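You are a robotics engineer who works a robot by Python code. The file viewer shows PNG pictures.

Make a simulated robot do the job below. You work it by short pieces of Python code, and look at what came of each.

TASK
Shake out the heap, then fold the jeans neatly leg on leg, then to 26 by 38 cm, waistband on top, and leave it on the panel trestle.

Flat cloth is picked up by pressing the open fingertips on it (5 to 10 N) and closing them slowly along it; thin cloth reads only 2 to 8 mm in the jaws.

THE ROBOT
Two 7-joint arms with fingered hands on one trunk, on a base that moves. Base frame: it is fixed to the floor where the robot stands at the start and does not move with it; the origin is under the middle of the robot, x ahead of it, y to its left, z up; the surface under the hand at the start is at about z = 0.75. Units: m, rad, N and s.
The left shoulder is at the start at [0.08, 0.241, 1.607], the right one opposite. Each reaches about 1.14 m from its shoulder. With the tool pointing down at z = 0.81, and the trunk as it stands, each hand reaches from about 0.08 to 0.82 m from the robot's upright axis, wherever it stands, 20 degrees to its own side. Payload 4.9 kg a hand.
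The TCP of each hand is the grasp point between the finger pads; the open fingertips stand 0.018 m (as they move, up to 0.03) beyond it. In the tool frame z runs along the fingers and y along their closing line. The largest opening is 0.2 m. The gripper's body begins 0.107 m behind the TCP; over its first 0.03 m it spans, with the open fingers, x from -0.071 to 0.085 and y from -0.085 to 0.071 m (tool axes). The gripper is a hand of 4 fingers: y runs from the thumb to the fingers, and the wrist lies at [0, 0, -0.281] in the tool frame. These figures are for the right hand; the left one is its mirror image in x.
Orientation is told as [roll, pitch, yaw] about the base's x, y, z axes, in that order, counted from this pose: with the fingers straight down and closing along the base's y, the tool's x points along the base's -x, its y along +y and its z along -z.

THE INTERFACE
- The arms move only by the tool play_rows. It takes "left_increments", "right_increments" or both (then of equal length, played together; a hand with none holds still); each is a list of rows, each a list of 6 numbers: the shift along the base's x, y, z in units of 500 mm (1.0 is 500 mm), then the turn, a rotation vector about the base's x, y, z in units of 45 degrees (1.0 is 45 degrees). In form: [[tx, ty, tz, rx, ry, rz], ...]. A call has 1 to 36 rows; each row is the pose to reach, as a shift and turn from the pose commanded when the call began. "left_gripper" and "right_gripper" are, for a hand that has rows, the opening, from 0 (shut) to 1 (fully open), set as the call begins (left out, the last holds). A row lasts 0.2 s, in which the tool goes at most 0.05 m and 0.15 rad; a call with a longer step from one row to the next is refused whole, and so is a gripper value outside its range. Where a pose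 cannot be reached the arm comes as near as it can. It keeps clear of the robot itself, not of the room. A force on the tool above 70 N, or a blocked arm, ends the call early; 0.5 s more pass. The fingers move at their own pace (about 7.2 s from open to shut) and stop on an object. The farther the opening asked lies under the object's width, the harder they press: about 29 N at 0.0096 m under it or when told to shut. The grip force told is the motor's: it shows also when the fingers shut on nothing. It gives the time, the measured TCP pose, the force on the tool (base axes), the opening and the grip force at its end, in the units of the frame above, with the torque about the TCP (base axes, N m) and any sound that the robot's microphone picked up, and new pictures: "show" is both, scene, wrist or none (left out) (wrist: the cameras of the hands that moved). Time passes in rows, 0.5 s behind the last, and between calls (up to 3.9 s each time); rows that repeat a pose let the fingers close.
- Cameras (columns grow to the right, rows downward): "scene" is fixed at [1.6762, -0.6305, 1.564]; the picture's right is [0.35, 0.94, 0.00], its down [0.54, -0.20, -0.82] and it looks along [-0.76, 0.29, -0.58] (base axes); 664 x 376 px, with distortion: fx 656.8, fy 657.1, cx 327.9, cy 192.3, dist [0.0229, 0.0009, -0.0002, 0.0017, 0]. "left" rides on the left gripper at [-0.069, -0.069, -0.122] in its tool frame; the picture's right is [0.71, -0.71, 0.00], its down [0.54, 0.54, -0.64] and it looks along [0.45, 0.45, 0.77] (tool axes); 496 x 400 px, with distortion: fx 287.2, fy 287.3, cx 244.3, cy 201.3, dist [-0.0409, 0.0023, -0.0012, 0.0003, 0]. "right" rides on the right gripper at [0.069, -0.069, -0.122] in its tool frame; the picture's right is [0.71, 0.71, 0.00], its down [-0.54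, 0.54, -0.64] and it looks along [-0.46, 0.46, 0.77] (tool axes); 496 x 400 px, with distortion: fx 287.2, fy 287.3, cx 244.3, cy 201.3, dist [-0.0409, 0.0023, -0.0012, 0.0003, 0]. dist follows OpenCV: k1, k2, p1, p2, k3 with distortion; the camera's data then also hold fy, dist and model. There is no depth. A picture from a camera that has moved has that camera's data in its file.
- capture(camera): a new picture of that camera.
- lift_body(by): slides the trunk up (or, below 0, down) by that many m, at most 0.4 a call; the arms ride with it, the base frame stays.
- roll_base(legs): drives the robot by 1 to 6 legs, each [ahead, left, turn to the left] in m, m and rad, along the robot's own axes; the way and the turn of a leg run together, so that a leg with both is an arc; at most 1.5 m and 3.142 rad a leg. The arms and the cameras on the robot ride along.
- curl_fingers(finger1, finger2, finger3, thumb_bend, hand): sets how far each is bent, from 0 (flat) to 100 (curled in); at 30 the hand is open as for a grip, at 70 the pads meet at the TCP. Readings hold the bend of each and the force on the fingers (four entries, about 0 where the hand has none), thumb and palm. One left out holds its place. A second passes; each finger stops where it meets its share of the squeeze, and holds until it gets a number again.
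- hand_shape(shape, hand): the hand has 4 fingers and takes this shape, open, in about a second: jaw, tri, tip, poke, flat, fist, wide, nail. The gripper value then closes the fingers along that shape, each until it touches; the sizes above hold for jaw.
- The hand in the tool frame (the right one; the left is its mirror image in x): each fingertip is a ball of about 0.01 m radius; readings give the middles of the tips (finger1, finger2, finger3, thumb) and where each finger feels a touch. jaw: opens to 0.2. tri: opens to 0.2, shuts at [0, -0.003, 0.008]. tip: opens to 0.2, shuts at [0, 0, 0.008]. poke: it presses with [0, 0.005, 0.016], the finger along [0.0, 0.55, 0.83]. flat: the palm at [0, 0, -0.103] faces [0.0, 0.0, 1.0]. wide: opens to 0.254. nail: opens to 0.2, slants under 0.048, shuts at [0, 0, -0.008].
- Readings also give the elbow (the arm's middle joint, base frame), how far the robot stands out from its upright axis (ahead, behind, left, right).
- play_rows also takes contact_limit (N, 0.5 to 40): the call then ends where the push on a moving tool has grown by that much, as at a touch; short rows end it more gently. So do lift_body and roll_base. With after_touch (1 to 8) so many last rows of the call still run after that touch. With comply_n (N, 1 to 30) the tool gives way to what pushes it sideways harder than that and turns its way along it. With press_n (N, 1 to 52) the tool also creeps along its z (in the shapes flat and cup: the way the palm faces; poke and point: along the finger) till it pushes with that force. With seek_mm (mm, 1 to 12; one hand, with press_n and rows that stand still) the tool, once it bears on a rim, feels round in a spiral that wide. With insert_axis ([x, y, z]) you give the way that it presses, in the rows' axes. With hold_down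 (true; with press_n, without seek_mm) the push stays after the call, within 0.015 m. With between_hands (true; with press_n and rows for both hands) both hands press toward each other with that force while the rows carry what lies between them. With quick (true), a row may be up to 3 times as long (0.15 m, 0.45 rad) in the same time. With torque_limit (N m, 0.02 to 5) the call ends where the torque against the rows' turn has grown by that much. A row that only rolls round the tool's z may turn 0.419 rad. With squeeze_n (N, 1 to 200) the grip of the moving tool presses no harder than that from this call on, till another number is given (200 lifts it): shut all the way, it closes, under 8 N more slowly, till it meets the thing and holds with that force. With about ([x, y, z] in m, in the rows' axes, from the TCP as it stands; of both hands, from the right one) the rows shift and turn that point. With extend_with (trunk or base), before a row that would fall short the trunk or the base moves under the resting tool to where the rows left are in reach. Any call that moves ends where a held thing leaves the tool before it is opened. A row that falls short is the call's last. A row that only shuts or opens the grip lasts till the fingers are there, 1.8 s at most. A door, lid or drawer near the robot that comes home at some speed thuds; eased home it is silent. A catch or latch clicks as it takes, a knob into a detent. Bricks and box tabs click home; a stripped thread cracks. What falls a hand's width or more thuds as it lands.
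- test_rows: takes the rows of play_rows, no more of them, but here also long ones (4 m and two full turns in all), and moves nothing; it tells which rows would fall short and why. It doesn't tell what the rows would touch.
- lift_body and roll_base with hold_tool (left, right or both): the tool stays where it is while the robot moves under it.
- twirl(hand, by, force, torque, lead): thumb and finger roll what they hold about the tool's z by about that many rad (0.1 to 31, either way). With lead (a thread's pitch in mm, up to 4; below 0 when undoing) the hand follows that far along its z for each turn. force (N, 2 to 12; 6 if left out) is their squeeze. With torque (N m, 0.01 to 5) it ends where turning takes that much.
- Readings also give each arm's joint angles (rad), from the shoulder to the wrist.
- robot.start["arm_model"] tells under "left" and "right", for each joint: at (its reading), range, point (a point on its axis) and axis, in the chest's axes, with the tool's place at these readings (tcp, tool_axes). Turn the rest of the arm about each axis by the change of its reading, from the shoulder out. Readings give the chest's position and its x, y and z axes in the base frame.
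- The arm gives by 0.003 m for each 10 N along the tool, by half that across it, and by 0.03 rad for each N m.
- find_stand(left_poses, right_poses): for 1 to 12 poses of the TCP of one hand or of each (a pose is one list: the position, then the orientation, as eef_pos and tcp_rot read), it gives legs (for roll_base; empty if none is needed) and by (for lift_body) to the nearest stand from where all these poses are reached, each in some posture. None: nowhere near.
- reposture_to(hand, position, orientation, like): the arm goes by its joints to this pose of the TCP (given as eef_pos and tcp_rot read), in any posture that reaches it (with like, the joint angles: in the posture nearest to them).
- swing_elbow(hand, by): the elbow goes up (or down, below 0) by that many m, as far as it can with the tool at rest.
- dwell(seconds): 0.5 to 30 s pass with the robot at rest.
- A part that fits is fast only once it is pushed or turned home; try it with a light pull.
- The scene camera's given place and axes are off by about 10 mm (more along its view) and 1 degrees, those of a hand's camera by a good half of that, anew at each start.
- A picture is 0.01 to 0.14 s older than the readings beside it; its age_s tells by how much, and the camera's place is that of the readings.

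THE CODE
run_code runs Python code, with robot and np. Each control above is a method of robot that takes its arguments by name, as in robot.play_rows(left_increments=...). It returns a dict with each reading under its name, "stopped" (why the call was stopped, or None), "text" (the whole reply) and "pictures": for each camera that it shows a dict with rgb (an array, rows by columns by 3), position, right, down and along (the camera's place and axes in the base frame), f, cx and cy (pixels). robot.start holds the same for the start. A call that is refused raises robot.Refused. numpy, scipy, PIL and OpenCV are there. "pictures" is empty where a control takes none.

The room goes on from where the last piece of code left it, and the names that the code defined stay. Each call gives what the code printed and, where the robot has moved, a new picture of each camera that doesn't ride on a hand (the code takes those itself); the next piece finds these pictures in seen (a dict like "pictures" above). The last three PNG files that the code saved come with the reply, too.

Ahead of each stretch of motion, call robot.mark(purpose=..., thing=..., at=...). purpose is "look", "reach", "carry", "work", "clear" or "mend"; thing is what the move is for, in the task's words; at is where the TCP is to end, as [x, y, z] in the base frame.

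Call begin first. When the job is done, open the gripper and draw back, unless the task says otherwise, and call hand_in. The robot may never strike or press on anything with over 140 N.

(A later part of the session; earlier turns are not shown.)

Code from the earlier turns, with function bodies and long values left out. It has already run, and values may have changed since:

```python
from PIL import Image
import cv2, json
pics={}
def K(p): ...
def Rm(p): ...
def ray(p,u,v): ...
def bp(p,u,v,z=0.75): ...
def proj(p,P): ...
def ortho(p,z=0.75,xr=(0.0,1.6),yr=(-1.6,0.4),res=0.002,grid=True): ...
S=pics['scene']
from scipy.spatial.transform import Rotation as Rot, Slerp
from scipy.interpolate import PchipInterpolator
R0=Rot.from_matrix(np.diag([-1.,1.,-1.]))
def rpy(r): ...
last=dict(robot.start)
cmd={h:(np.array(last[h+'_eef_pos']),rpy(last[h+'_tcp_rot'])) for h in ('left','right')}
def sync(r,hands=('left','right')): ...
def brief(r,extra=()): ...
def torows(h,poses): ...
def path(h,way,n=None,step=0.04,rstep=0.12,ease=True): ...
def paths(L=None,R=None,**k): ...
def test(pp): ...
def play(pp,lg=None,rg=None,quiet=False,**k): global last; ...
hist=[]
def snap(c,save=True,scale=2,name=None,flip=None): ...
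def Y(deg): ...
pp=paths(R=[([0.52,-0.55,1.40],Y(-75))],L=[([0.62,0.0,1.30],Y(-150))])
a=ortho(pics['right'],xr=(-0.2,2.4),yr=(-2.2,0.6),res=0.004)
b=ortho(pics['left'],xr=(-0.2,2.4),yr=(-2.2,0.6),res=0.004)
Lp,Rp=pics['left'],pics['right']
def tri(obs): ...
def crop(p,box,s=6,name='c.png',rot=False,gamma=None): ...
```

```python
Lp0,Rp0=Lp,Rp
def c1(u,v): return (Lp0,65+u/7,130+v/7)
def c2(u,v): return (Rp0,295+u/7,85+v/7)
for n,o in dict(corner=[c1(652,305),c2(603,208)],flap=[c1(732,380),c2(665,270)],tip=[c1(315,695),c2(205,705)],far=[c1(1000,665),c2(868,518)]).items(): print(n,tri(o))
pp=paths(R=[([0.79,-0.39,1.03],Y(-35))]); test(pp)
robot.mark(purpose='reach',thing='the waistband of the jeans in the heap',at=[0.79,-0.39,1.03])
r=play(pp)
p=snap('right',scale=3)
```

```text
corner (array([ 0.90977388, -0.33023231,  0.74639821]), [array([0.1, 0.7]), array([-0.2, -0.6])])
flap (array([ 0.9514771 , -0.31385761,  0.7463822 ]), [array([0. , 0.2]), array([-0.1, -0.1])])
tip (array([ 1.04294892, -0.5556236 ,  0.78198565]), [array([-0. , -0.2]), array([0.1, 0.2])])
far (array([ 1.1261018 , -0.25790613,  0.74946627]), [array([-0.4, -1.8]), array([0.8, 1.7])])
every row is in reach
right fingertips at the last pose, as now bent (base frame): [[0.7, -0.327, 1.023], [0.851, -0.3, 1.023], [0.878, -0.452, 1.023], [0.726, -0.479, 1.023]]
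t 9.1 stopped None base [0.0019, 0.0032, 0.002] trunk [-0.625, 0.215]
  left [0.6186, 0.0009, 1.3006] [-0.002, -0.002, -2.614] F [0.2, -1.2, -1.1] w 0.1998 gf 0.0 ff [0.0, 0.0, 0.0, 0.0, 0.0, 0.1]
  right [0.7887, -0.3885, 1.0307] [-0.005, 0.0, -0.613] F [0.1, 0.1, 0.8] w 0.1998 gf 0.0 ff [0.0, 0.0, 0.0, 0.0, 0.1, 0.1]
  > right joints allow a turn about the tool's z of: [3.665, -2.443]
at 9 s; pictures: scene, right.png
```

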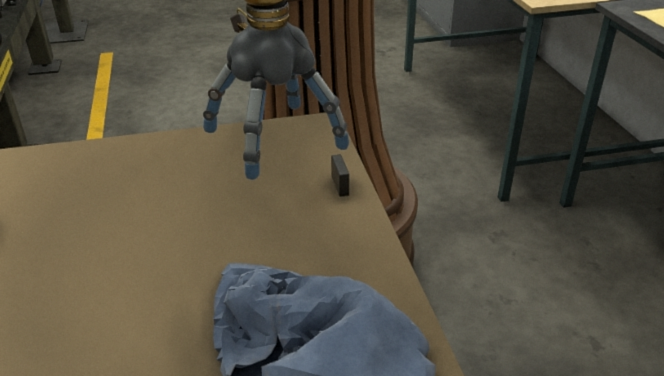

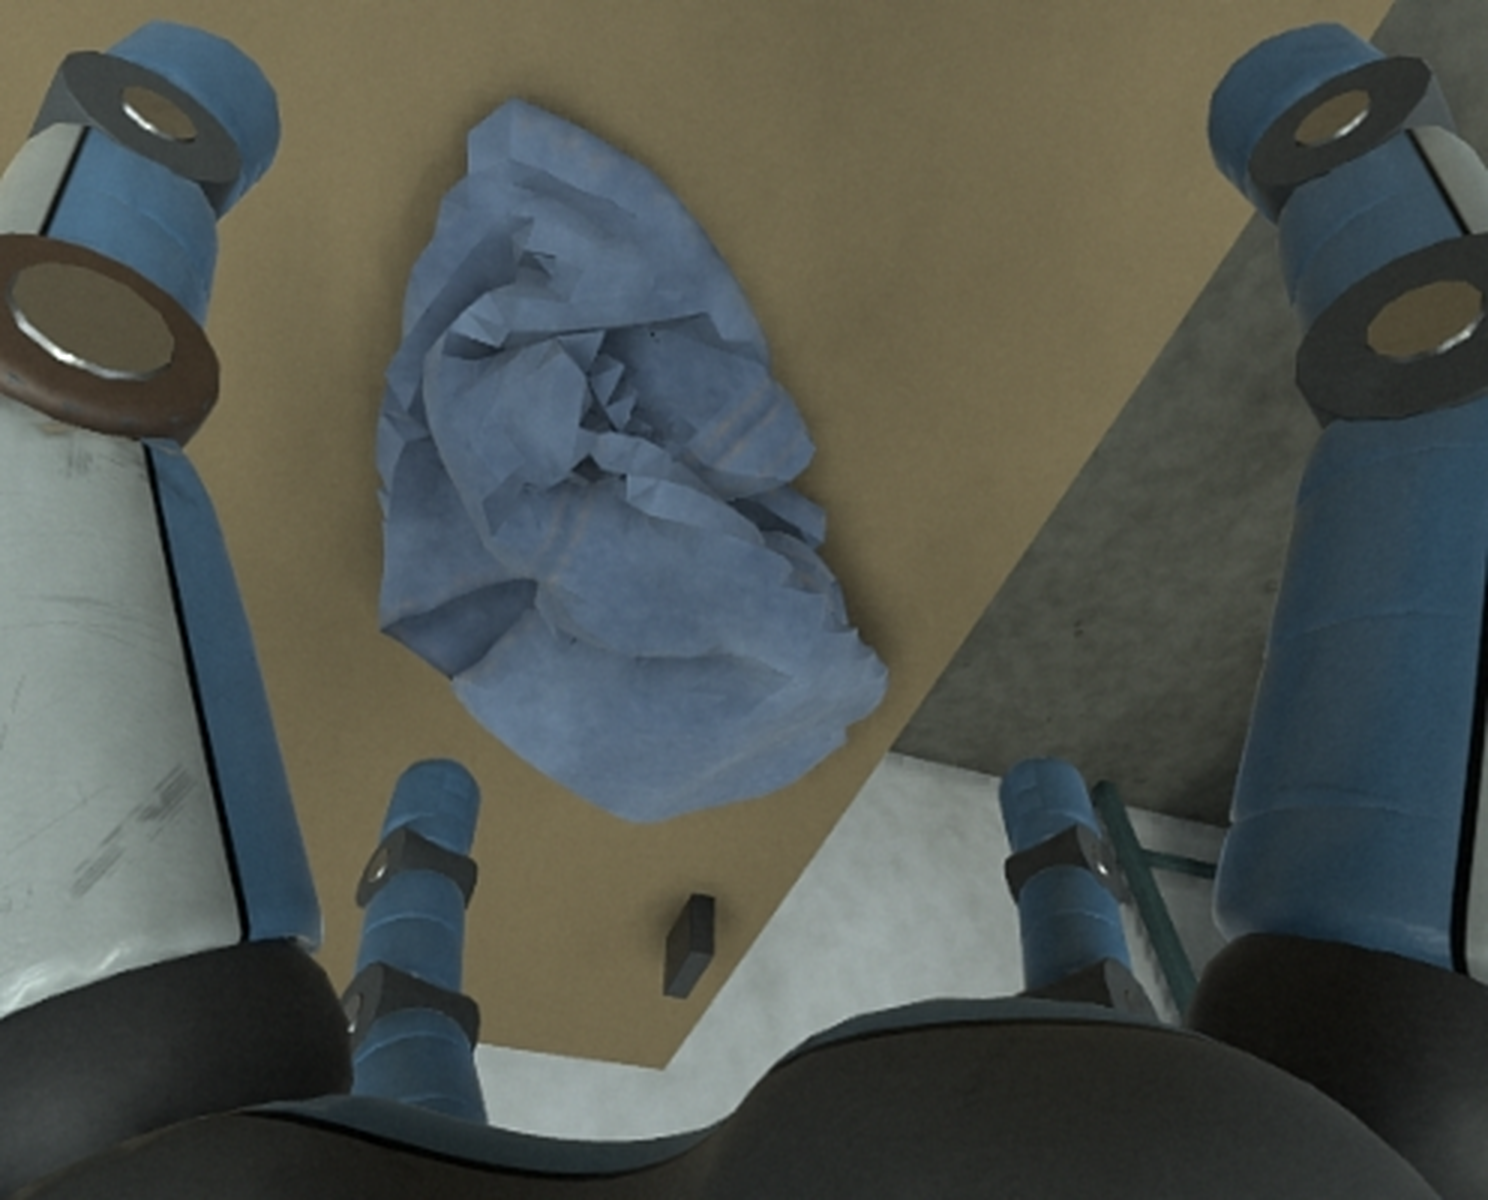

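```python
def avg(c,n=8):
    ps=[robot.capture(camera=c)['pictures'][c] for _ in range(n)]
    p=dict(ps[-1]); p['f32']=np.mean([q['rgb'].astype(np.float32) for q in ps],0); p['rgb']=p['f32'].round().astype(np.uint8); pics[c]=p; hist.append((c,p)); return p
def enh(p,box,s=5,name='c.png',sat=2.5,rot=False,clip=2.0):
    a=p.get('f32',p['rgb'].astype(np.float32))[box[1]:box[3],box[0]:box[2]]/255
    a=cv2.resize(a,None,fx=s,fy=s,interpolation=cv2.INTER_CUBIC).clip(0,1)
    lab=cv2.cvtColor(a,cv2.COLOR_RGB2Lab)
    L=cv2.createCLAHE(clip,(3,3)).apply((lab[...,0]*655).astype(np.uint16)).astype(np.float32)/655 if False else lab[...,0]
    lo,hi=np.percentile(L,[0.5,99.7]); L=np.clip((L-lo)/(hi-lo),0,1)*85+5
    L=L+0.8*(L-cv2.GaussianBlur(L,(0,0),3*s))
    lab[...,0]=L.clip(0,100)
    m=lab[...,2]<-3
    if m.any():
        for k in (1,2):
            mu=np.median(lab[...,k][m]); lab[...,k]=np.clip(mu*0.7+(lab[...,k]-mu)*sat,-45,45)
    o=(cv2.cvtColor(lab,cv2.COLOR_Lab2RGB).clip(0,1)*255).astype(np.uint8)
    if rot: o=o[::-1,::-1]
    Image.fromarray(o).save(name)
Rp1=avg('right',10)
enh(Rp1,(115,20,305,285),5,'c1.png'); enh(Rp1,(190,90,300,230),9,'c2.png')
Lp1=avg('left',10); enh(Lp1,(65,130,220,265),7,'c3.png')
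```

```text
at 9 s; pictures: c1.png, c2.png, c3.png
```

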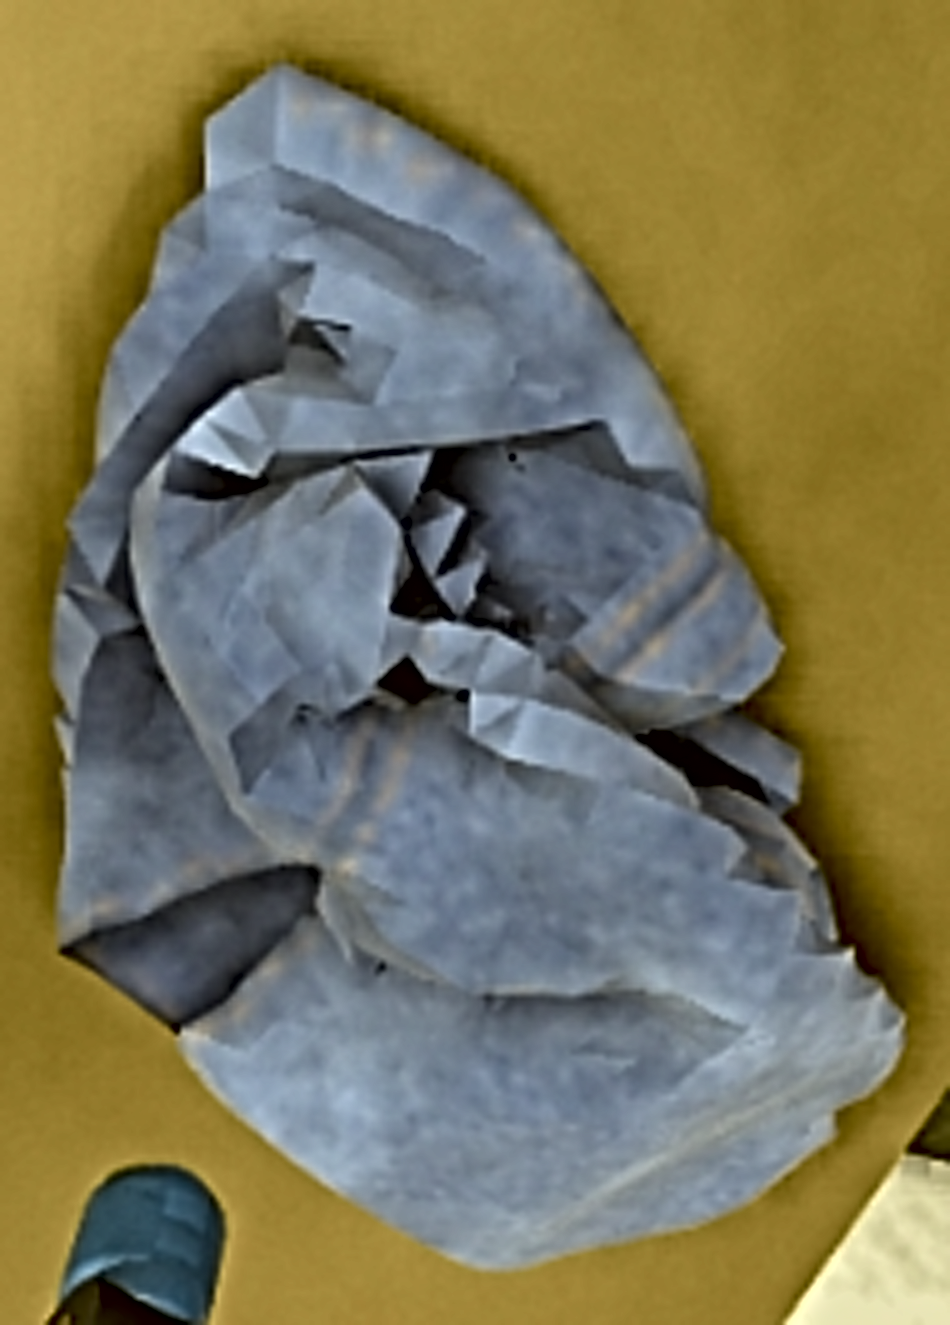

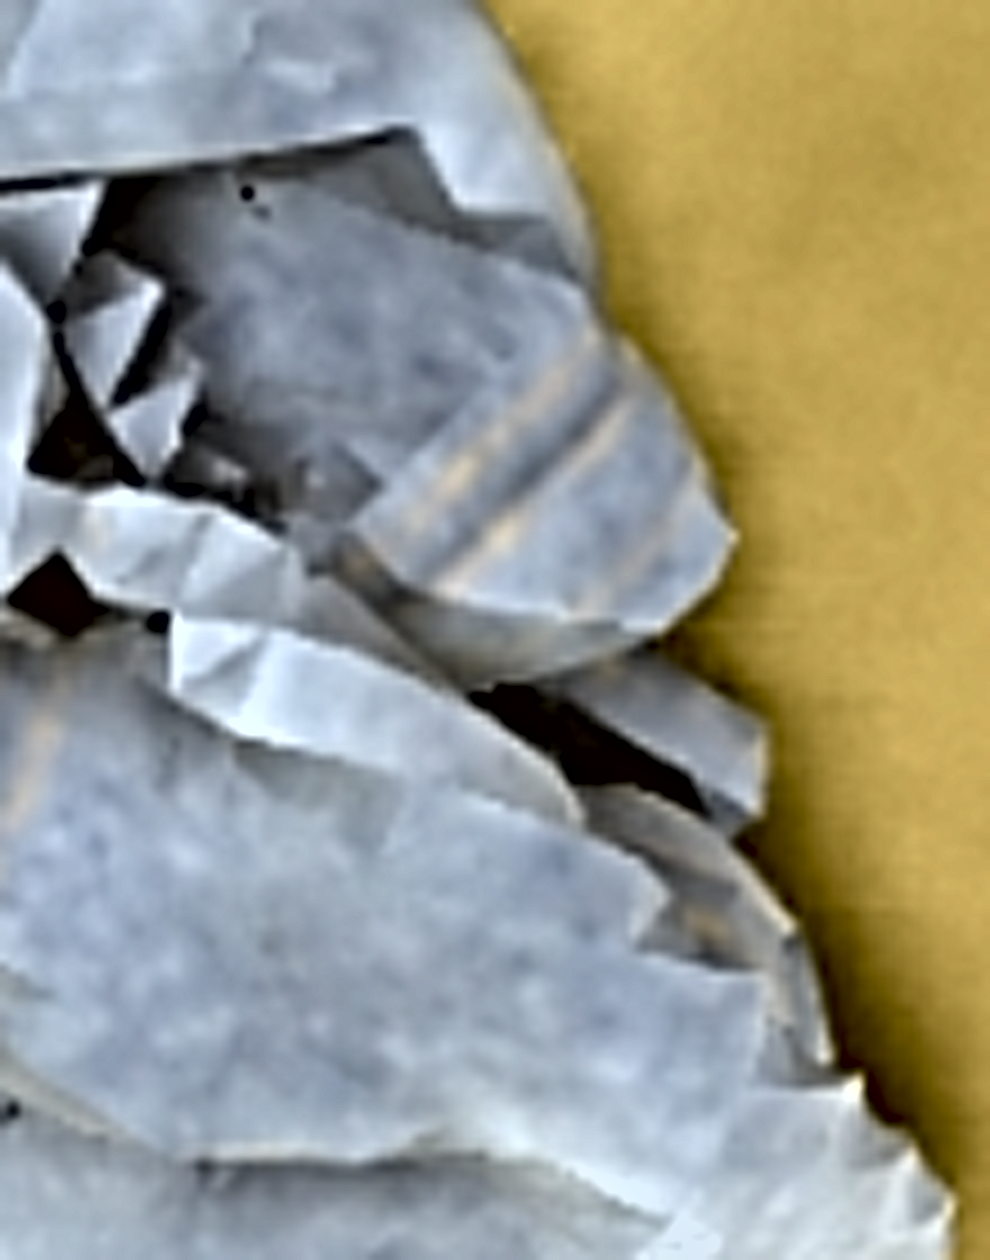

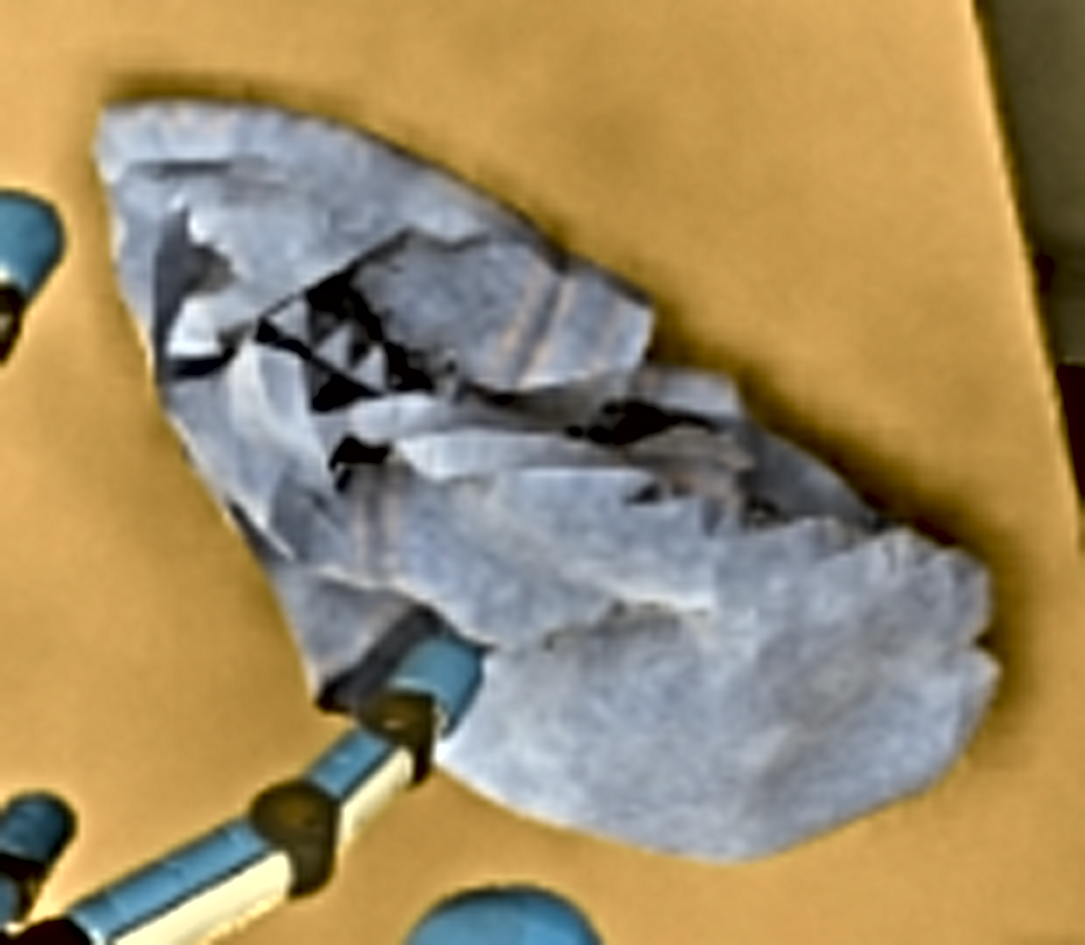

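```python
def r1(u,v): return (Rp1,190+u/9,90+v/9)
print('corner',tri([r1(737,540),c1(652,308),c2(603,210)]))
print('band low/side',tri([r1(615,340),c1(567,255),c2(525,170)]))
print('band low/in',tri([r1(420,592),c1(507,382),c2(490,305)]))
print('flap2',tri([r1(765,735),c1(732,380),c2(665,270)]))
for u,v in [(737,540),(615,340),(420,592),(660,632),(580,500),(350,530),(580,820),(470,690)]: print((u,v),bp(*r1(u,v),0.755).round(3),bp(*r1(u,v),0.77).round(3))
a=ortho(S,z=0,xr=(-2.0,2.0),yr=(-2.4,1.6),res=0.006,grid=False); b=ortho(Rp0,z=0,xr=(-2.0,2.0),yr=(-2.4,1.6),res=0.006,grid=False); c=ortho(hist[0][1] if False else Lp0,z=0,xr=(-2.0,2.0),yr=(-2.4,1.6),res=0.006,grid=False)
m=np.where(a.sum(2,keepdims=True)>0,a,np.where(b.sum(2,keepdims=True)>0,b,c)).copy()
for x in np.arange(-2,2.01,0.5):
    r_=int((2-x)/0.006); cv2.line(m,(0,r_),(700,r_),(255,255,0),1); cv2.putText(m,f'{x:.1f}',(2,r_-2),0,0.4,(255,255,255),1)
for y in np.arange(-2,1.61,0.5):
    c_=int((1.6-y)/0.006); cv2.line(m,(c_,0),(c_,700),(255,255,0),1); cv2.putText(m,f'{y:.1f}',(c_+2,12),0,0.4,(255,255,255),1)
Image.fromarray(m).resize((1000,1000)).save('floor.png')
im=Image.fromarray(avg('scene',8)['rgb']).crop((0,0,200,170)).resize((1000,850),Image.BICUBIC).point(lambda x:min(255,int(255*(x/160)**0.7))); im.save('c1.png')
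```

```text
corner (array([ 0.90867944, -0.3280817 ,  0.75156176]), [array([-2. , -1.2]), array([0.2, 0.8]), array([ 1.1, -0.9])])
band low/side (array([ 0.8792736 , -0.35310277,  0.74548355]), [array([-0.4, -0.4]), array([0.2, 0.7]), array([ 0.1, -0.6])])
band low/in (array([ 0.90927358, -0.38378753,  0.78183472]), [array([-2.4, -2.2]), array([0.4, 0.8]), array([ 1.3, -0.5])])
flap2 (array([ 0.94958325, -0.31212329,  0.74997423]), [array([-1.4, -0.6]), array([0.1, 0.3]), array([ 0.9, -0.4])])
(737, 540) [ 0.908 -0.325  0.755] [ 0.9   -0.328  0.77 ]
(615, 340) [ 0.875 -0.354  0.755] [ 0.869 -0.356  0.77 ]
(420, 592) [ 0.928 -0.378  0.755] [ 0.919 -0.379  0.77 ]
(660, 632) [ 0.929 -0.334  0.755] [ 0.92  -0.337  0.77 ]
(580, 500) [ 0.906 -0.354  0.755] [ 0.898 -0.355  0.77 ]
(350, 530) [ 0.918 -0.392  0.755] [ 0.91  -0.392  0.77 ]
(580, 820) [ 0.972 -0.341  0.755] [ 0.961 -0.343  0.77 ]
(470, 690) [ 0.947 -0.366  0.755] [ 0.937 -0.367  0.77 ]
at 9 s; pictures: floor.png, c1.png
```

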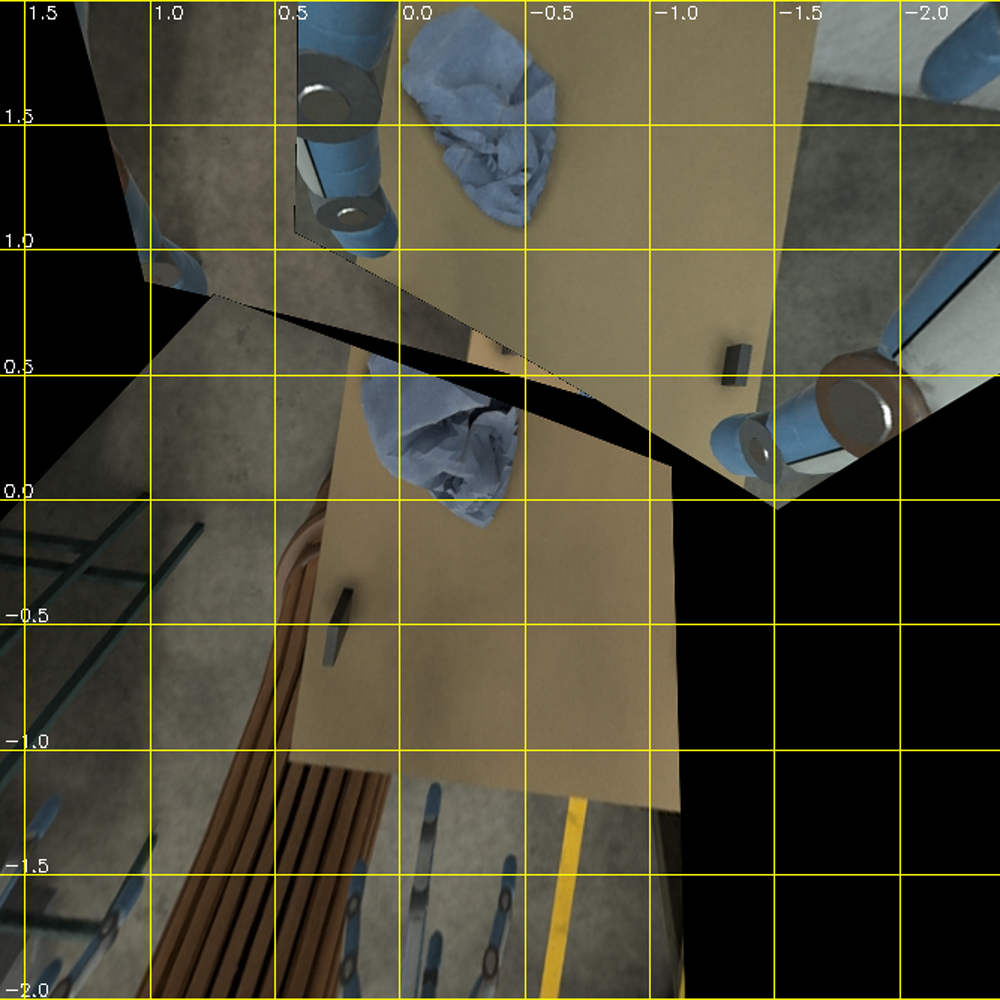

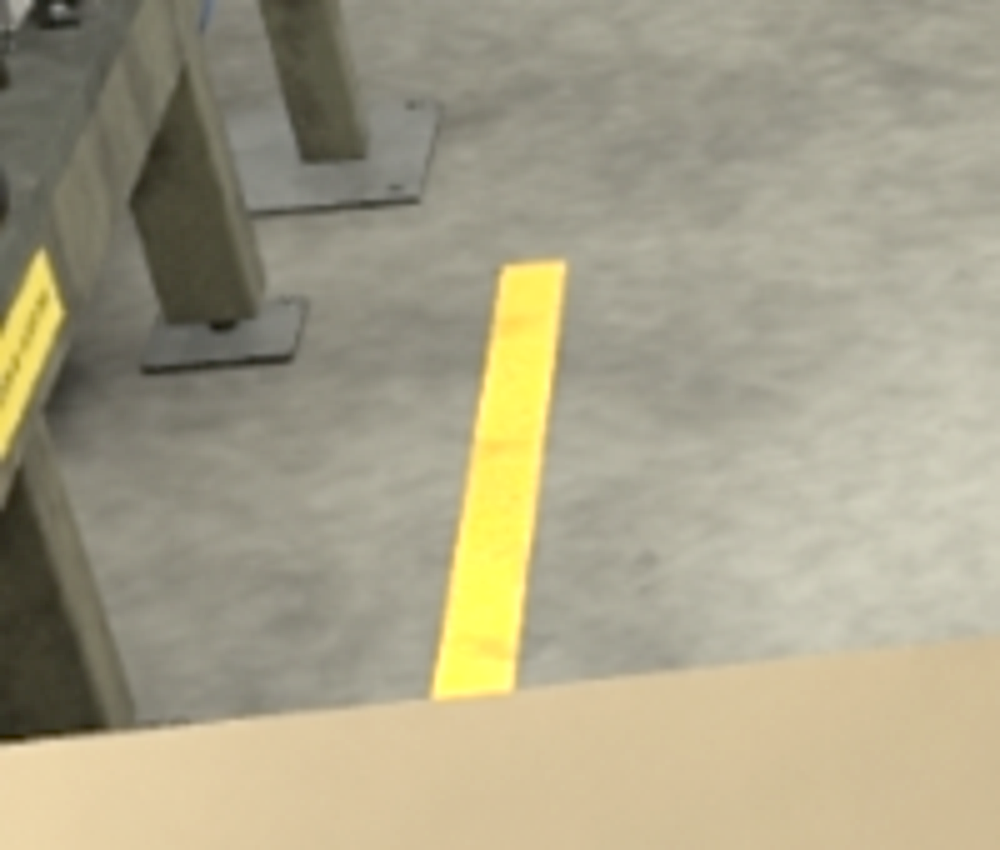

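```python
C0=np.array([0.272,-0.072]); ang=np.radians(-9.0); U=np.array([np.cos(ang),np.sin(ang)]); V=np.array([np.sin(ang),-np.cos(ang)])
def T(u,v,z=0.75): return np.r_[C0+u*U+v*V,z]
def uv(p): d=np.array(p[:2])-C0; return np.array([d@U,d@V])
for n,(a,b) in dict(sign=(7,68),apron=(30,0),apron2=(0,55),leg=(26,143),leg2=(5,88)).items():
    d=ray(S,a,b); o=S['position']; 
    for vv in (1.10,1.15):
        t=(vv-uv(o)[1])/(d[:2]@V); P=o+t*d; print(n,vv,uv(P).round(2),P[2].round(2))
for L,R in [([T(0.2,0.25,0.77),T(0.2,0.7,0.77)],[T(1.2,0.25,0.77),T(1.2,0.7,0.77)]),([T(1.1,0.2,0.77),T(1.1,0.6,0.77)],[T(0.1,0.2,0.77),T(0.1,0.6,0.77)]),([T(1.1,0.2,0.77)],[T(1.1,0.6,0.77)]),([T(0.75,0.15,0.77)],[T(0.75,0.15,0.77)])]:
    r=robot.find_stand(left_poses=[list(p)+[0,0,-1.0] for p in L],right_poses=[list(p)+[0,0,-1.0] for p in R]); print(r if not isinstance(r,dict) else {k:v for k,v in r.items() if k!='pictures'})
test({'right':[(np.array([0.90,-0.35,0.77]),Y(-60))]})
```

```text
sign 1.1 [-1.2  1.1] 0.44
sign 1.15 [-1.38  1.15] 0.37
apron 1.1 [-1.88  1.1 ] 0.49
apron 1.15 [-2.09  1.15] 0.42
apron2 1.1 [-1.16  1.1 ] 0.51
apron2 1.15 [-1.34  1.15] 0.44
leg 1.1 [-1.15  1.1 ] 0.12
leg 1.15 [-1.32  1.15] 0.03
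leg2 1.1 [-1.1  1.1] 0.4
leg2 1.15 [-1.27  1.15] 0.32
{'stopped': None, 'text': 'legs: [[0.825, -1.05, 0.0], [0.0, 0.0, 1.047]]\nby: -0.4', 'legs': [[0.825, -1.05, 0.0], [0.0, 0.0, 1.047]], 'by': -0.4}
{'stopped': None, 'text': 'legs: None\nby: None', 'legs': None, 'by': None}
{'stopped': None, 'text': 'legs: [[0.9, -1.2, 0.0]]\nby: -0.4', 'legs': [[0.9, -1.2, 0.0]], 'by': -0.4}
{'stopped': None, 'text': 'legs: [[0.6, 0.15, 0.0], [0.0, 0.0, -0.524]]\nby: -0.5', 'legs': [[0.6, 0.15, 0.0], [0.0, 0.0, -0.524]], 'by': -0.5}
right hand would fall short: row 1 (row 1: the arm would meet the other arm; short by 0.169 m and 0.244 rad; the last pose is in reach with the trunk moved by -0.35 m; with extend_with the robot looks for a place from which the rows are in reach)
right fingertips at the last pose, as now bent (base frame): [[0.844, -0.255, 0.763], [0.993, -0.294, 0.763], [0.953, -0.443, 0.763], [0.804, -0.404, 0.763]]
at 9 s; pictures: scene
```

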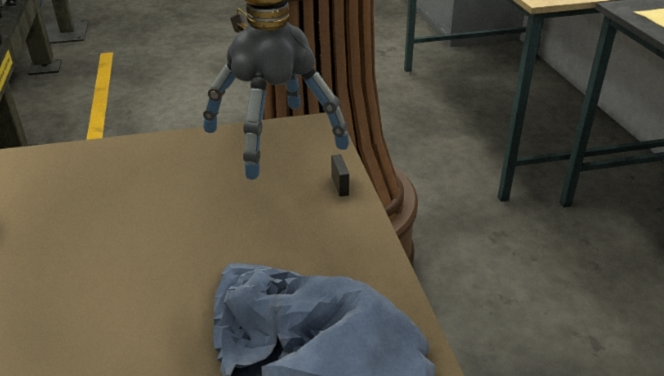

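```python
print(last['left_elbow'],last['right_elbow'],last['left_joint angles'],last['right_joint angles'])
robot.mark(purpose='reach',thing='the waistband of the jeans in the heap',at=[0.903,-0.346,0.77])
r=robot.lift_body(by=-0.22,hold_tool='right'); last=r; sync(r); brief(r,('elbow','joint angles'))
test({'right':[(np.array([0.90,-0.35,0.77]),Y(-50))]})
```

```text
[0.24, -0.171, 1.528] [0.406, -0.502, 1.443] [-1.293, 1.381, 1.464, 1.857, -1.414, -1.723, -1.585] [0.773, 1.208, -1.719, 1.114, 1.292, -1.286, -0.55]
t 12.8 stopped None base [0.0019, 0.0032, 0.002] trunk [-0.405, 0.435]
  left [0.6189, 0.0014, 1.0815] [-0.002, -0.002, -2.614] F [-0.9, -0.9, -0.9] w 0.1998 gf 0.1 ff [0.1, 0.1, 0.1, 0.1, 0.0, 0.1] [0.242, -0.171, 1.308] [-1.29, 1.384, 1.463, 1.854, -1.415, -1.724, -1.585]
  right [0.7886, -0.389, 1.0318] [-0.002, -0.003, -0.614] F [0.4, -1.4, 0.1] w 0.1998 gf 0.1 ff [0.0, 0.0, 0.1, 0.0, 0.0, 0.0] [0.402, -0.55, 1.336] [0.857, 1.457, -1.583, 1.365, 1.454, -1.534, -0.445]
right hand would fall short: row 1 (row 1: the arm would meet the other arm; short by 0.052 m and 0.035 rad; the last pose is in reach with the trunk moved by -0.15 m; with extend_with the robot looks for a place from which the rows are in reach)
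right fingertips at the last pose, as now bent (base frame): [[0.83, -0.267, 0.761], [0.984, -0.28, 0.761], [0.971, -0.433, 0.761], [0.816, -0.421, 0.761]]
at 13 s; pictures: scene
```

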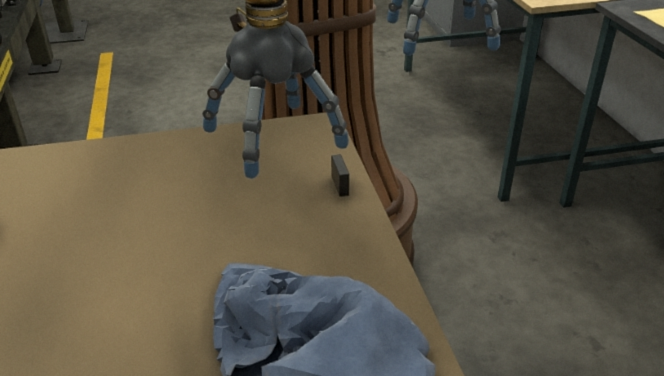

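```python
from scipy.optimize import least_squares
AM=robot.start['arm_model']
def fk(h,q,chest=None):
    m=AM[h]; Rr=np.eye(3); t=np.zeros(3); pts=[]
    for i in range(7):
        p=np.array(m['point'][i]); a=np.array(m['axis'][i]); a=a/np.linalg.norm(a)
        pts.append(Rr@p+t)
        Ri=Rot.from_rotvec(a*(q[i]-m['at'][i])).as_matrix()
        t=Rr@(p-Ri@p)+t; Rr=Rr@Ri
    P=Rr@np.array(m['tcp'])+t; A=Rr@np.array(m['tool_axes']).T
    pts=np.array(pts)
    if chest is not None:
        c,Cx=chest; P=Cx@P+c; A=Cx@A; pts=pts@Cx.T+c
    return P,Rot.from_matrix(A)*R0.inv(),pts
def chest_of(r): return np.array(r['chest position']),np.array(r['chest axes']).T
def chest_at(x,y,th,z): return np.array([x,y,z]),Rot.from_euler('z',th).as_matrix()
def ik(h,P,Rr,chest,q0,w=0.01):
    rg=np.array(AM[h]['range'])
    def f(q):
        p,r,_=fk(h,q,chest); return np.r_[(p-P)*10,(r*Rr.inv()).as_rotvec()*3,w*(q-q0)]
    s=least_squares(f,np.clip(q0,rg[:,0]+0.06,rg[:,1]-0.06),bounds=(rg[:,0]+0.05,rg[:,1]-0.05))
    p,r,pts=fk(h,s.x,chest)
    return s.x,np.linalg.norm(p-P),(r*Rr.inv()).magnitude(),pts[3]
for h in ('left','right'):
    p,rr,pts=fk(h,last[h+'_joint angles'],chest_of(last)); print(p.round(3),rr.as_euler('xyz').round(3),pts[3].round(3))
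qr=np.array(last['right_joint angles'])
import itertools
pr,rr,ptr=fk('right',qr)
for sg in itertools.product([1,-1],repeat=4):
    q=qr*np.array([sg[0],1,sg[1],1,sg[2],1,sg[3]]); p,r_,pts=fk('left',q)
    if np.linalg.norm(p*[1,-1,1]-pr)<0.05: print(sg,p.round(3),pr.round(3),r_.as_euler('xyz').round(2),rr.as_euler('xyz').round(2),pts[3].round(2),ptr[3].round(2))
for h in ('left','right'):
    p,r_,pts=fk(h,np.zeros(7)); print(h,p.round(3),r_.as_euler('xyz').round(2),pts.round(3))
```

```text
[0.615 0.004 1.084] [ 0.003 -0.    -2.614] [ 0.243 -0.171  1.308]
[ 0.785 -0.386  1.035] [-0.002 -0.006 -0.615] [ 0.404 -0.55   1.335]
(1, 1, 1, 1) [ 0.78   0.389 -0.35 ] [ 0.78  -0.382 -0.348] [ 0.    0.01 -2.53] [-0.   -0.01 -0.62] [ 0.4   0.55 -0.05] [ 0.4  -0.55 -0.05]
(1, 1, 1, -1) [ 0.78   0.389 -0.35 ] [ 0.78  -0.382 -0.348] [ 0.01  0.   -1.64] [-0.   -0.01 -0.62] [ 0.4   0.55 -0.05] [ 0.4  -0.55 -0.05]
left [ 0.079  0.242 -1.141] [ 0.   -0.   -1.57] [[ 0.075  0.245  0.11 ]
 [ 0.075  0.245 -0.   ]
 [ 0.076  0.245 -0.134]
 [ 0.118  0.244 -0.447]
 [ 0.077  0.243 -0.58 ]
 [ 0.078  0.243 -0.86 ]
 [ 0.078  0.243 -0.93 ]]
right [ 0.079 -0.24  -1.14 ] [ 0.   -0.   -1.57] [[ 0.075 -0.237  0.111]
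 [ 0.075 -0.237  0.001]
 [ 0.076 -0.237 -0.133]
 [ 0.118 -0.238 -0.446]
 [ 0.077 -0.238 -0.578]
 [ 0.078 -0.239 -0.859]
 [ 0.078 -0.239 -0.929]]
at 13 s; pictures: none, as the robot has not moved
```

```python
ch=chest_of(last)
P=np.array([0.55,0.16,1.17]); Rr=Y(-185)
q,e1,e2,el=ik('left',P,Rr,ch,np.array([1.2,1.3,-1.5,1.8,1.3,-1.6,0.5])); print(q.round(2),e1,e2,el.round(2))
robot.mark(purpose='reach',thing='the waistband of the jeans (left hand to its waiting place)',at=list(P))
try:
    r=robot.reposture_to(hand='left',position=list(P),orientation=list(Rr.as_euler('xyz')),like=list(q)); last=r; sync(r); brief(r,('elbow','joint angles'))
except robot.Refused as e: print('refused',e)
test({'right':[(np.array([0.90,-0.35,0.77]),Y(-50))]})
```

```text
[ 0.82  1.49 -1.36  2.16  1.62 -1.79 -0.33] 1.5259748006736056e-06 1.0202787233377688e-05 [0.41 0.54 1.36]
t 24.1 stopped None base [0.0019, 0.0032, 0.002] trunk [-0.405, 0.435]
  left [0.5498, 0.1606, 1.1704] [0.002, -0.002, 3.053] F [-0.7, -1.3, -1.2] w 0.1998 gf 0.0 ff [0.1, 0.0, 0.1, 0.0, 0.0, 0.1] [0.409, 0.546, 1.371] [0.838, 1.508, -1.377, 2.175, 1.627, -1.765, -0.323]
  right [0.7886, -0.3884, 1.0312] [-0.004, -0.003, -0.614] F [0.1, -0.2, 1.0] w 0.1998 gf 0.1 ff [0.0, 0.0, 0.0, 0.0, 0.1, 0.1] [0.401, -0.55, 1.338] [0.859, 1.45, -1.587, 1.361, 1.449, -1.527, -0.45]
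right hand would fall short: row 1 (row 1: the arm is stretched; short by 0.042 m and 0.035 rad; the last pose is in reach with the trunk moved by -0.1 m; with extend_with the robot looks for a place from which the rows are in reach)
right fingertips at the last pose, as now bent (base frame): [[0.83, -0.267, 0.762], [0.984, -0.28, 0.762], [0.971, -0.434, 0.762], [0.816, -0.422, 0.761]]
at 24 s; pictures: scene
```

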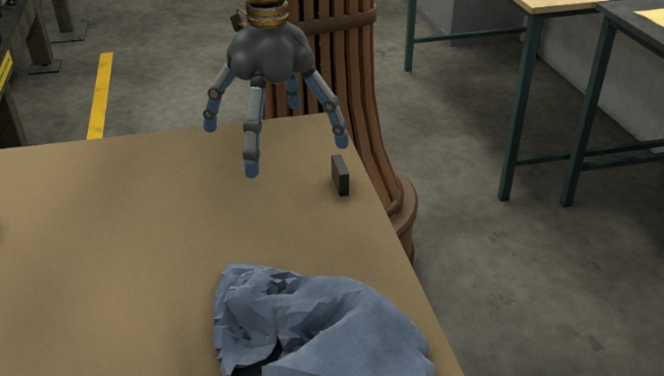

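```python
def tilt(az,deg):
    "lean the fingers toward azimuth az by deg"
    a=np.radians(az); return Rot.from_rotvec(np.radians(deg)*np.array([np.sin(a),-np.cos(a),0]))
RA=tilt(-8,6)*Y(-139); print((RA*R0).apply([0,0,1]),(RA*R0).apply([0,1,0]))
pp=paths(R=[([0.895,-0.342,1.04],RA)]); test(pp)
robot.mark(purpose='reach',thing='the waistband corner of the jeans',at=[0.903,-0.346,0.77])
r=play(pp,rg=0.3)
r=robot.lift_body(by=-0.17); last=r; sync(r); brief(r,('elbow','joint angles','fingertips'))
Rp2=avg('right',6); Image.fromarray(Rp2['rgb']).resize((1488,1200),Image.BICUBIC).save('right.png'); Lp2=avg('left',6); Image.fromarray(Lp2['rgb']).resize((992,800),Image.BICUBIC).save('left.png')
```

```text
[ 0.1035112  -0.01454755 -0.9945219 ] [ 0.65196489 -0.75413419  0.07888863]
every row is in reach
right fingertips at the last pose, as now bent (base frame): [[0.978, -0.271, 1.04], [0.967, -0.425, 1.041], [0.814, -0.415, 1.024], [0.824, -0.26, 1.023]]
t 28.1 stopped None base [0.0019, 0.0032, 0.002] trunk [-0.409, 0.431]
  left [0.55, 0.1606, 1.1698] [0.002, -0.002, 3.053] F [1.4, -2.0, -1.2] w 0.1998 gf 0.0 ff [0.0, 0.0, 0.1, 0.0, 0.0, 0.0]
  right [0.8943, -0.3417, 1.0401] [0.085, 0.066, -2.419] F [-1.1, -1.1, -0.1] w 0.0605 gf 0.1 ff [0.0, 0.0, 0.0, 0.1, 0.0, 0.0]
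  > right joints allow a turn about the tool's z of: [1.745, -4.189]
t 30.6 stopped None base [0.0019, 0.0032, 0.002] trunk [-0.239, 0.601]
  left [0.55, 0.1606, 1.0008] [0.002, -0.002, 3.053] F [0.3, -1.4, 1.1] w 0.1998 gf 0.1 ff [0.1, 0.0, 0.0, 0.0, 0.1, 0.1] [0.41, 0.545, 1.202] [0.836, 1.508, -1.377, 2.173, 1.627, -1.765, -0.323] [[-0.11, -0.0004, 0.0081], [0.0004, 0.1097, 0.008], [0.1101, 0.0001, 0.0084], [0.0, -0.1101, 0.0074]]
  right [0.895, -0.3411, 0.8704] [0.085, 0.066, -2.419] F [0.8, -1.3, 0.4] w 0.0605 gf 0.1 ff [0.1, 0.0, 0.0, 0.0, 0.0, 0.1] [0.465, -0.464, 1.162] [0.618, 1.428, -1.489, 1.038, 1.344, -1.475, 1.269] [[0.0393, 0.0009, 0.0076], [-0.0001, 0.0394, 0.0073], [-0.0385, 0.0006, 0.0088], [0.0003, -0.0407, 0.0083]]
at 31 s; pictures: scene, right.png, left.png
```

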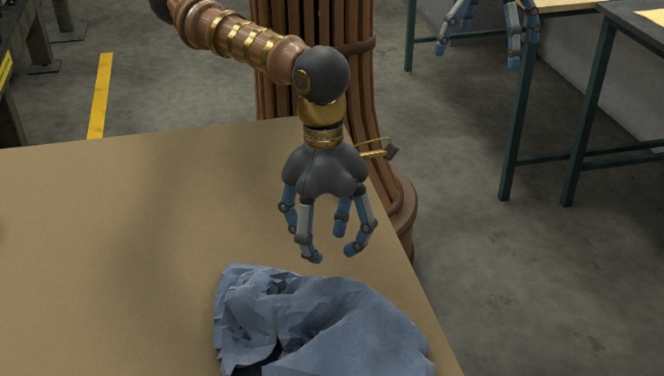

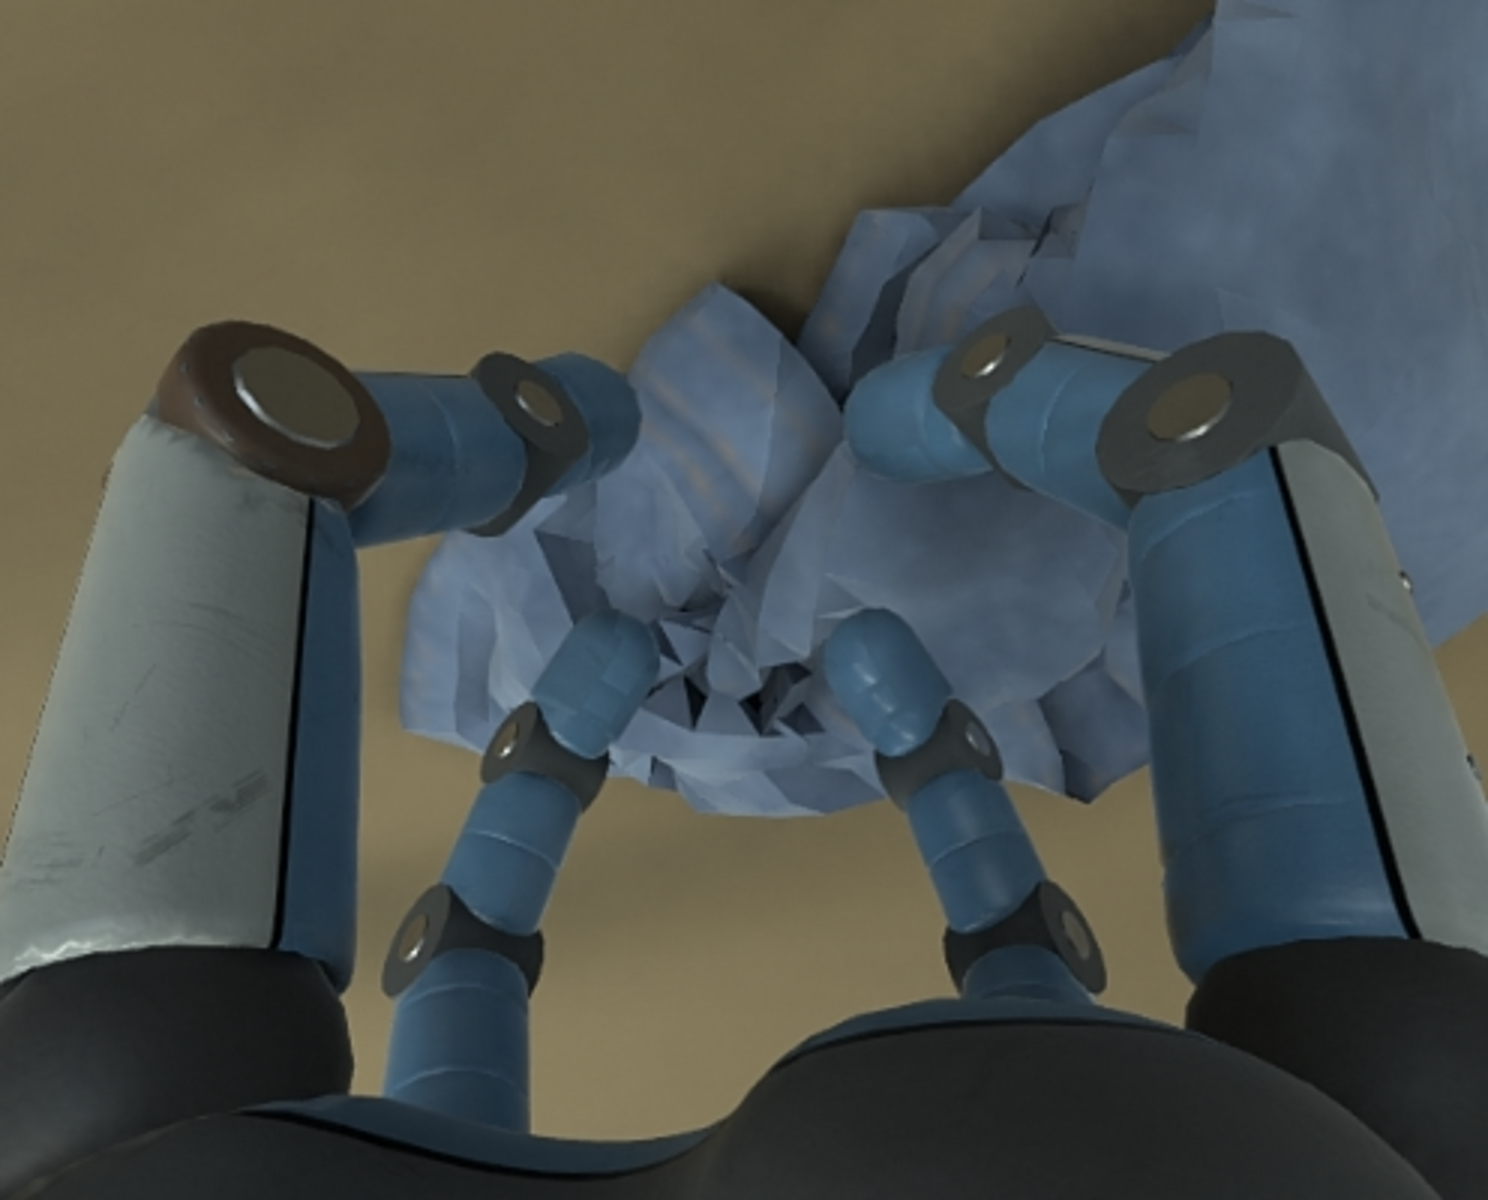

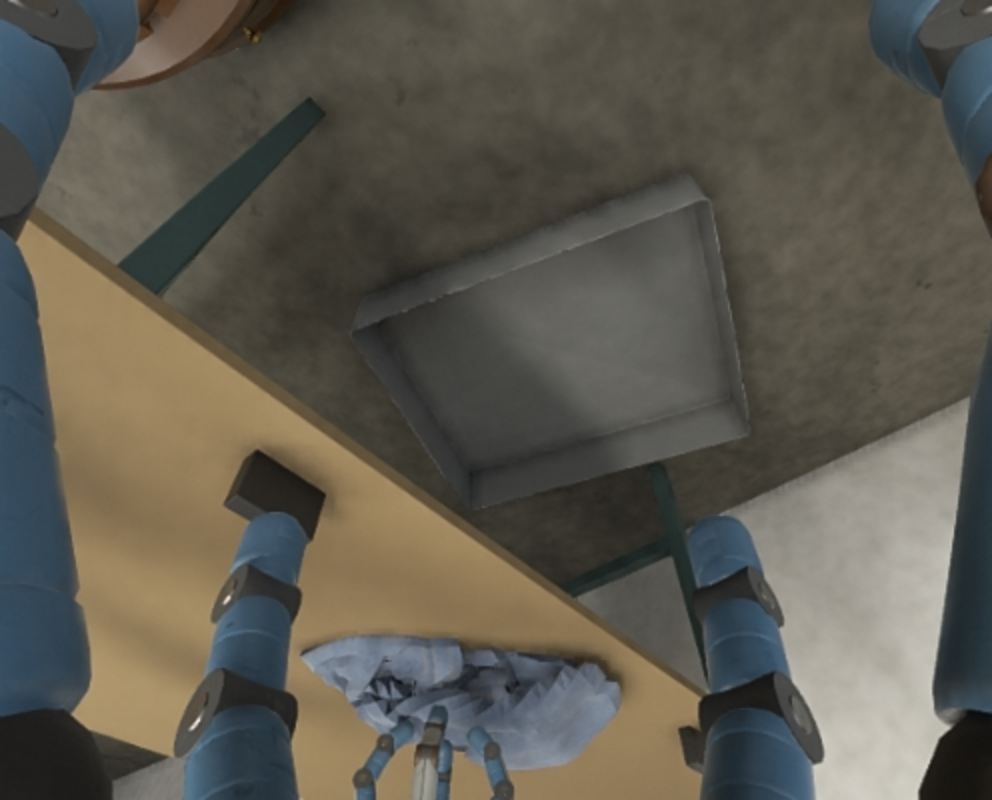

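```python
enh(Rp2,(170,40,400,240),5,'c1.png',sat=3)
def r2(u,v): return (Rp2,u/3,v/3)
print('corner',tri([r1(737,540),r2(718,284)]))
print('top ridge',tri([r1(660,632),r2(782,335)]))
print('band/side',tri([r1(615,340),r2(630,372)]))
print('ridge in',tri([r1(420,592),r2(755,505)]))
print('flap2',tri([r1(765,735),r2(862,212)]))
print('under',tri([r1(470,690),r2(815,478)]))
print('leg',uv(bp(Lp2,315/2,108/2,0)),uv(bp(Lp2,656/2,466/2,0)))
for a in [(690,178),(362,302),(750,433),(476,508)]: print('tray',uv(bp(Lp2,a[0]/2,a[1]/2,0)).round(2))
```

```text
corner (array([ 0.90320731, -0.32678205,  0.76416118]), [array([ 0.2, -0.1]), array([0.3, 0.2])])
top ridge (array([ 0.91796048, -0.33792345,  0.77412835]), [array([-0.1,  0.2]), array([-0.3, -0.2])])
band/side (array([ 0.87593275, -0.35344278,  0.7538899 ]), [array([0., 0.]), array([-0., -0.])])
ridge in (array([ 0.90709016, -0.38017677,  0.79039833]), [array([ 0.1, -0.1]), array([0.3, 0.2])])
flap2 (array([ 0.94168227, -0.3124298 ,  0.76314007]), [array([ 0.2, -0.2]), array([0.4, 0.3])])
under (array([ 0.92258048, -0.36999977,  0.79448723]), [array([-0.3,  0.4]), array([-0.8, -0.5])])
leg [0.1441494  0.06558537] [1.35581766 0.08168697]
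tray [ 0.7  -0.38]
tray [0.47 0.31]
tray [ 1.41 -0.18]
tray [1.16 0.59]
at 31 s; pictures: c1.png
```

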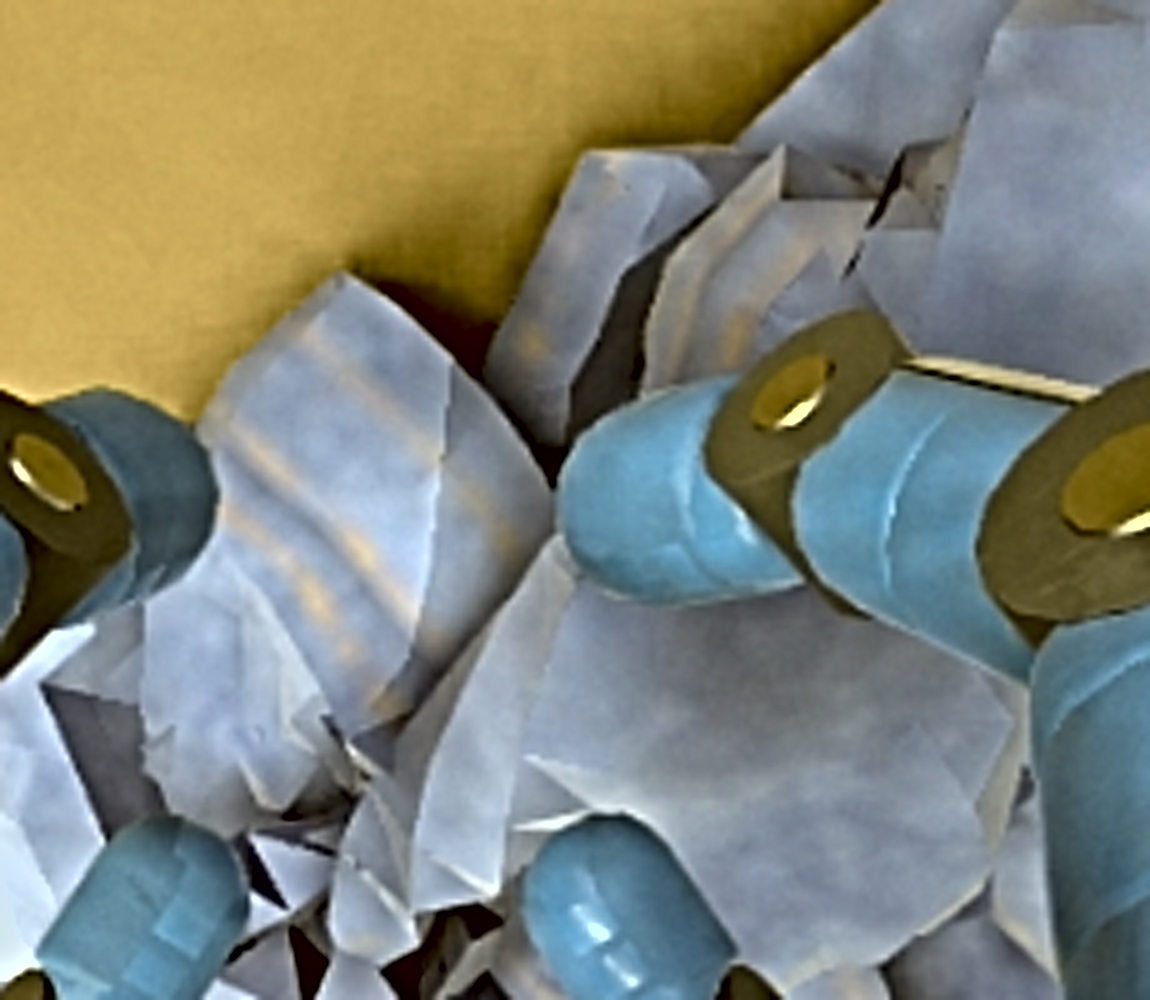

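```python
RA=tilt(-8,5)*Y(-184)
pp=paths(R=[([0.896,-0.346,0.83],RA),([0.897,-0.346,0.785],RA)],step=0.025); test(pp)
robot.mark(purpose='reach',thing='the waistband corner of the jeans',at=[0.898,-0.346,0.767])
r=play(pp,rg=0.23,quiet=True)
def hold(hs,n): return {h:[cmd[h]]*n for h in hs}
r=play(hold(['right'],10),press_n=7); print(r['right_fingertips'],r['right_bend'])
p=snap('right',scale=2)
```

```text
every row is in reach
right fingertips at the last pose, as now bent (base frame): [[0.937, -0.35, 0.78], [0.895, -0.386, 0.777], [0.859, -0.345, 0.773], [0.901, -0.308, 0.776]]
t 35.6 stopped None base [0.0019, 0.0032, 0.002] trunk [-0.239, 0.601]
  left [0.5502, 0.1607, 1.0002] [0.002, -0.002, 3.053] F [-0.2, -2.1, -0.2] w 0.1998 gf 0.2 ff [0.0, 0.0, 0.0, 0.0, 0.0, 0.0]
  right [0.8974, -0.3459, 0.776] [0.009, 0.094, 3.075] F [-0.5, -1.7, 3.6] w 0.0464 gf 0.1 ff [0.0, 0.1, 0.0, 0.1, 0.0, 0.0]
  > right joints allow a turn about the tool's z of: [1.047, -4.887]
[[0.0329, 0.0, 0.0078], [0.0002, 0.0334, 0.0075], [-0.0321, -0.0002, 0.008], [0.0006, -0.0334, 0.008]] [61.0, 61.0, 61.0, 61.0]
at 36 s; pictures: scene, right.png
```

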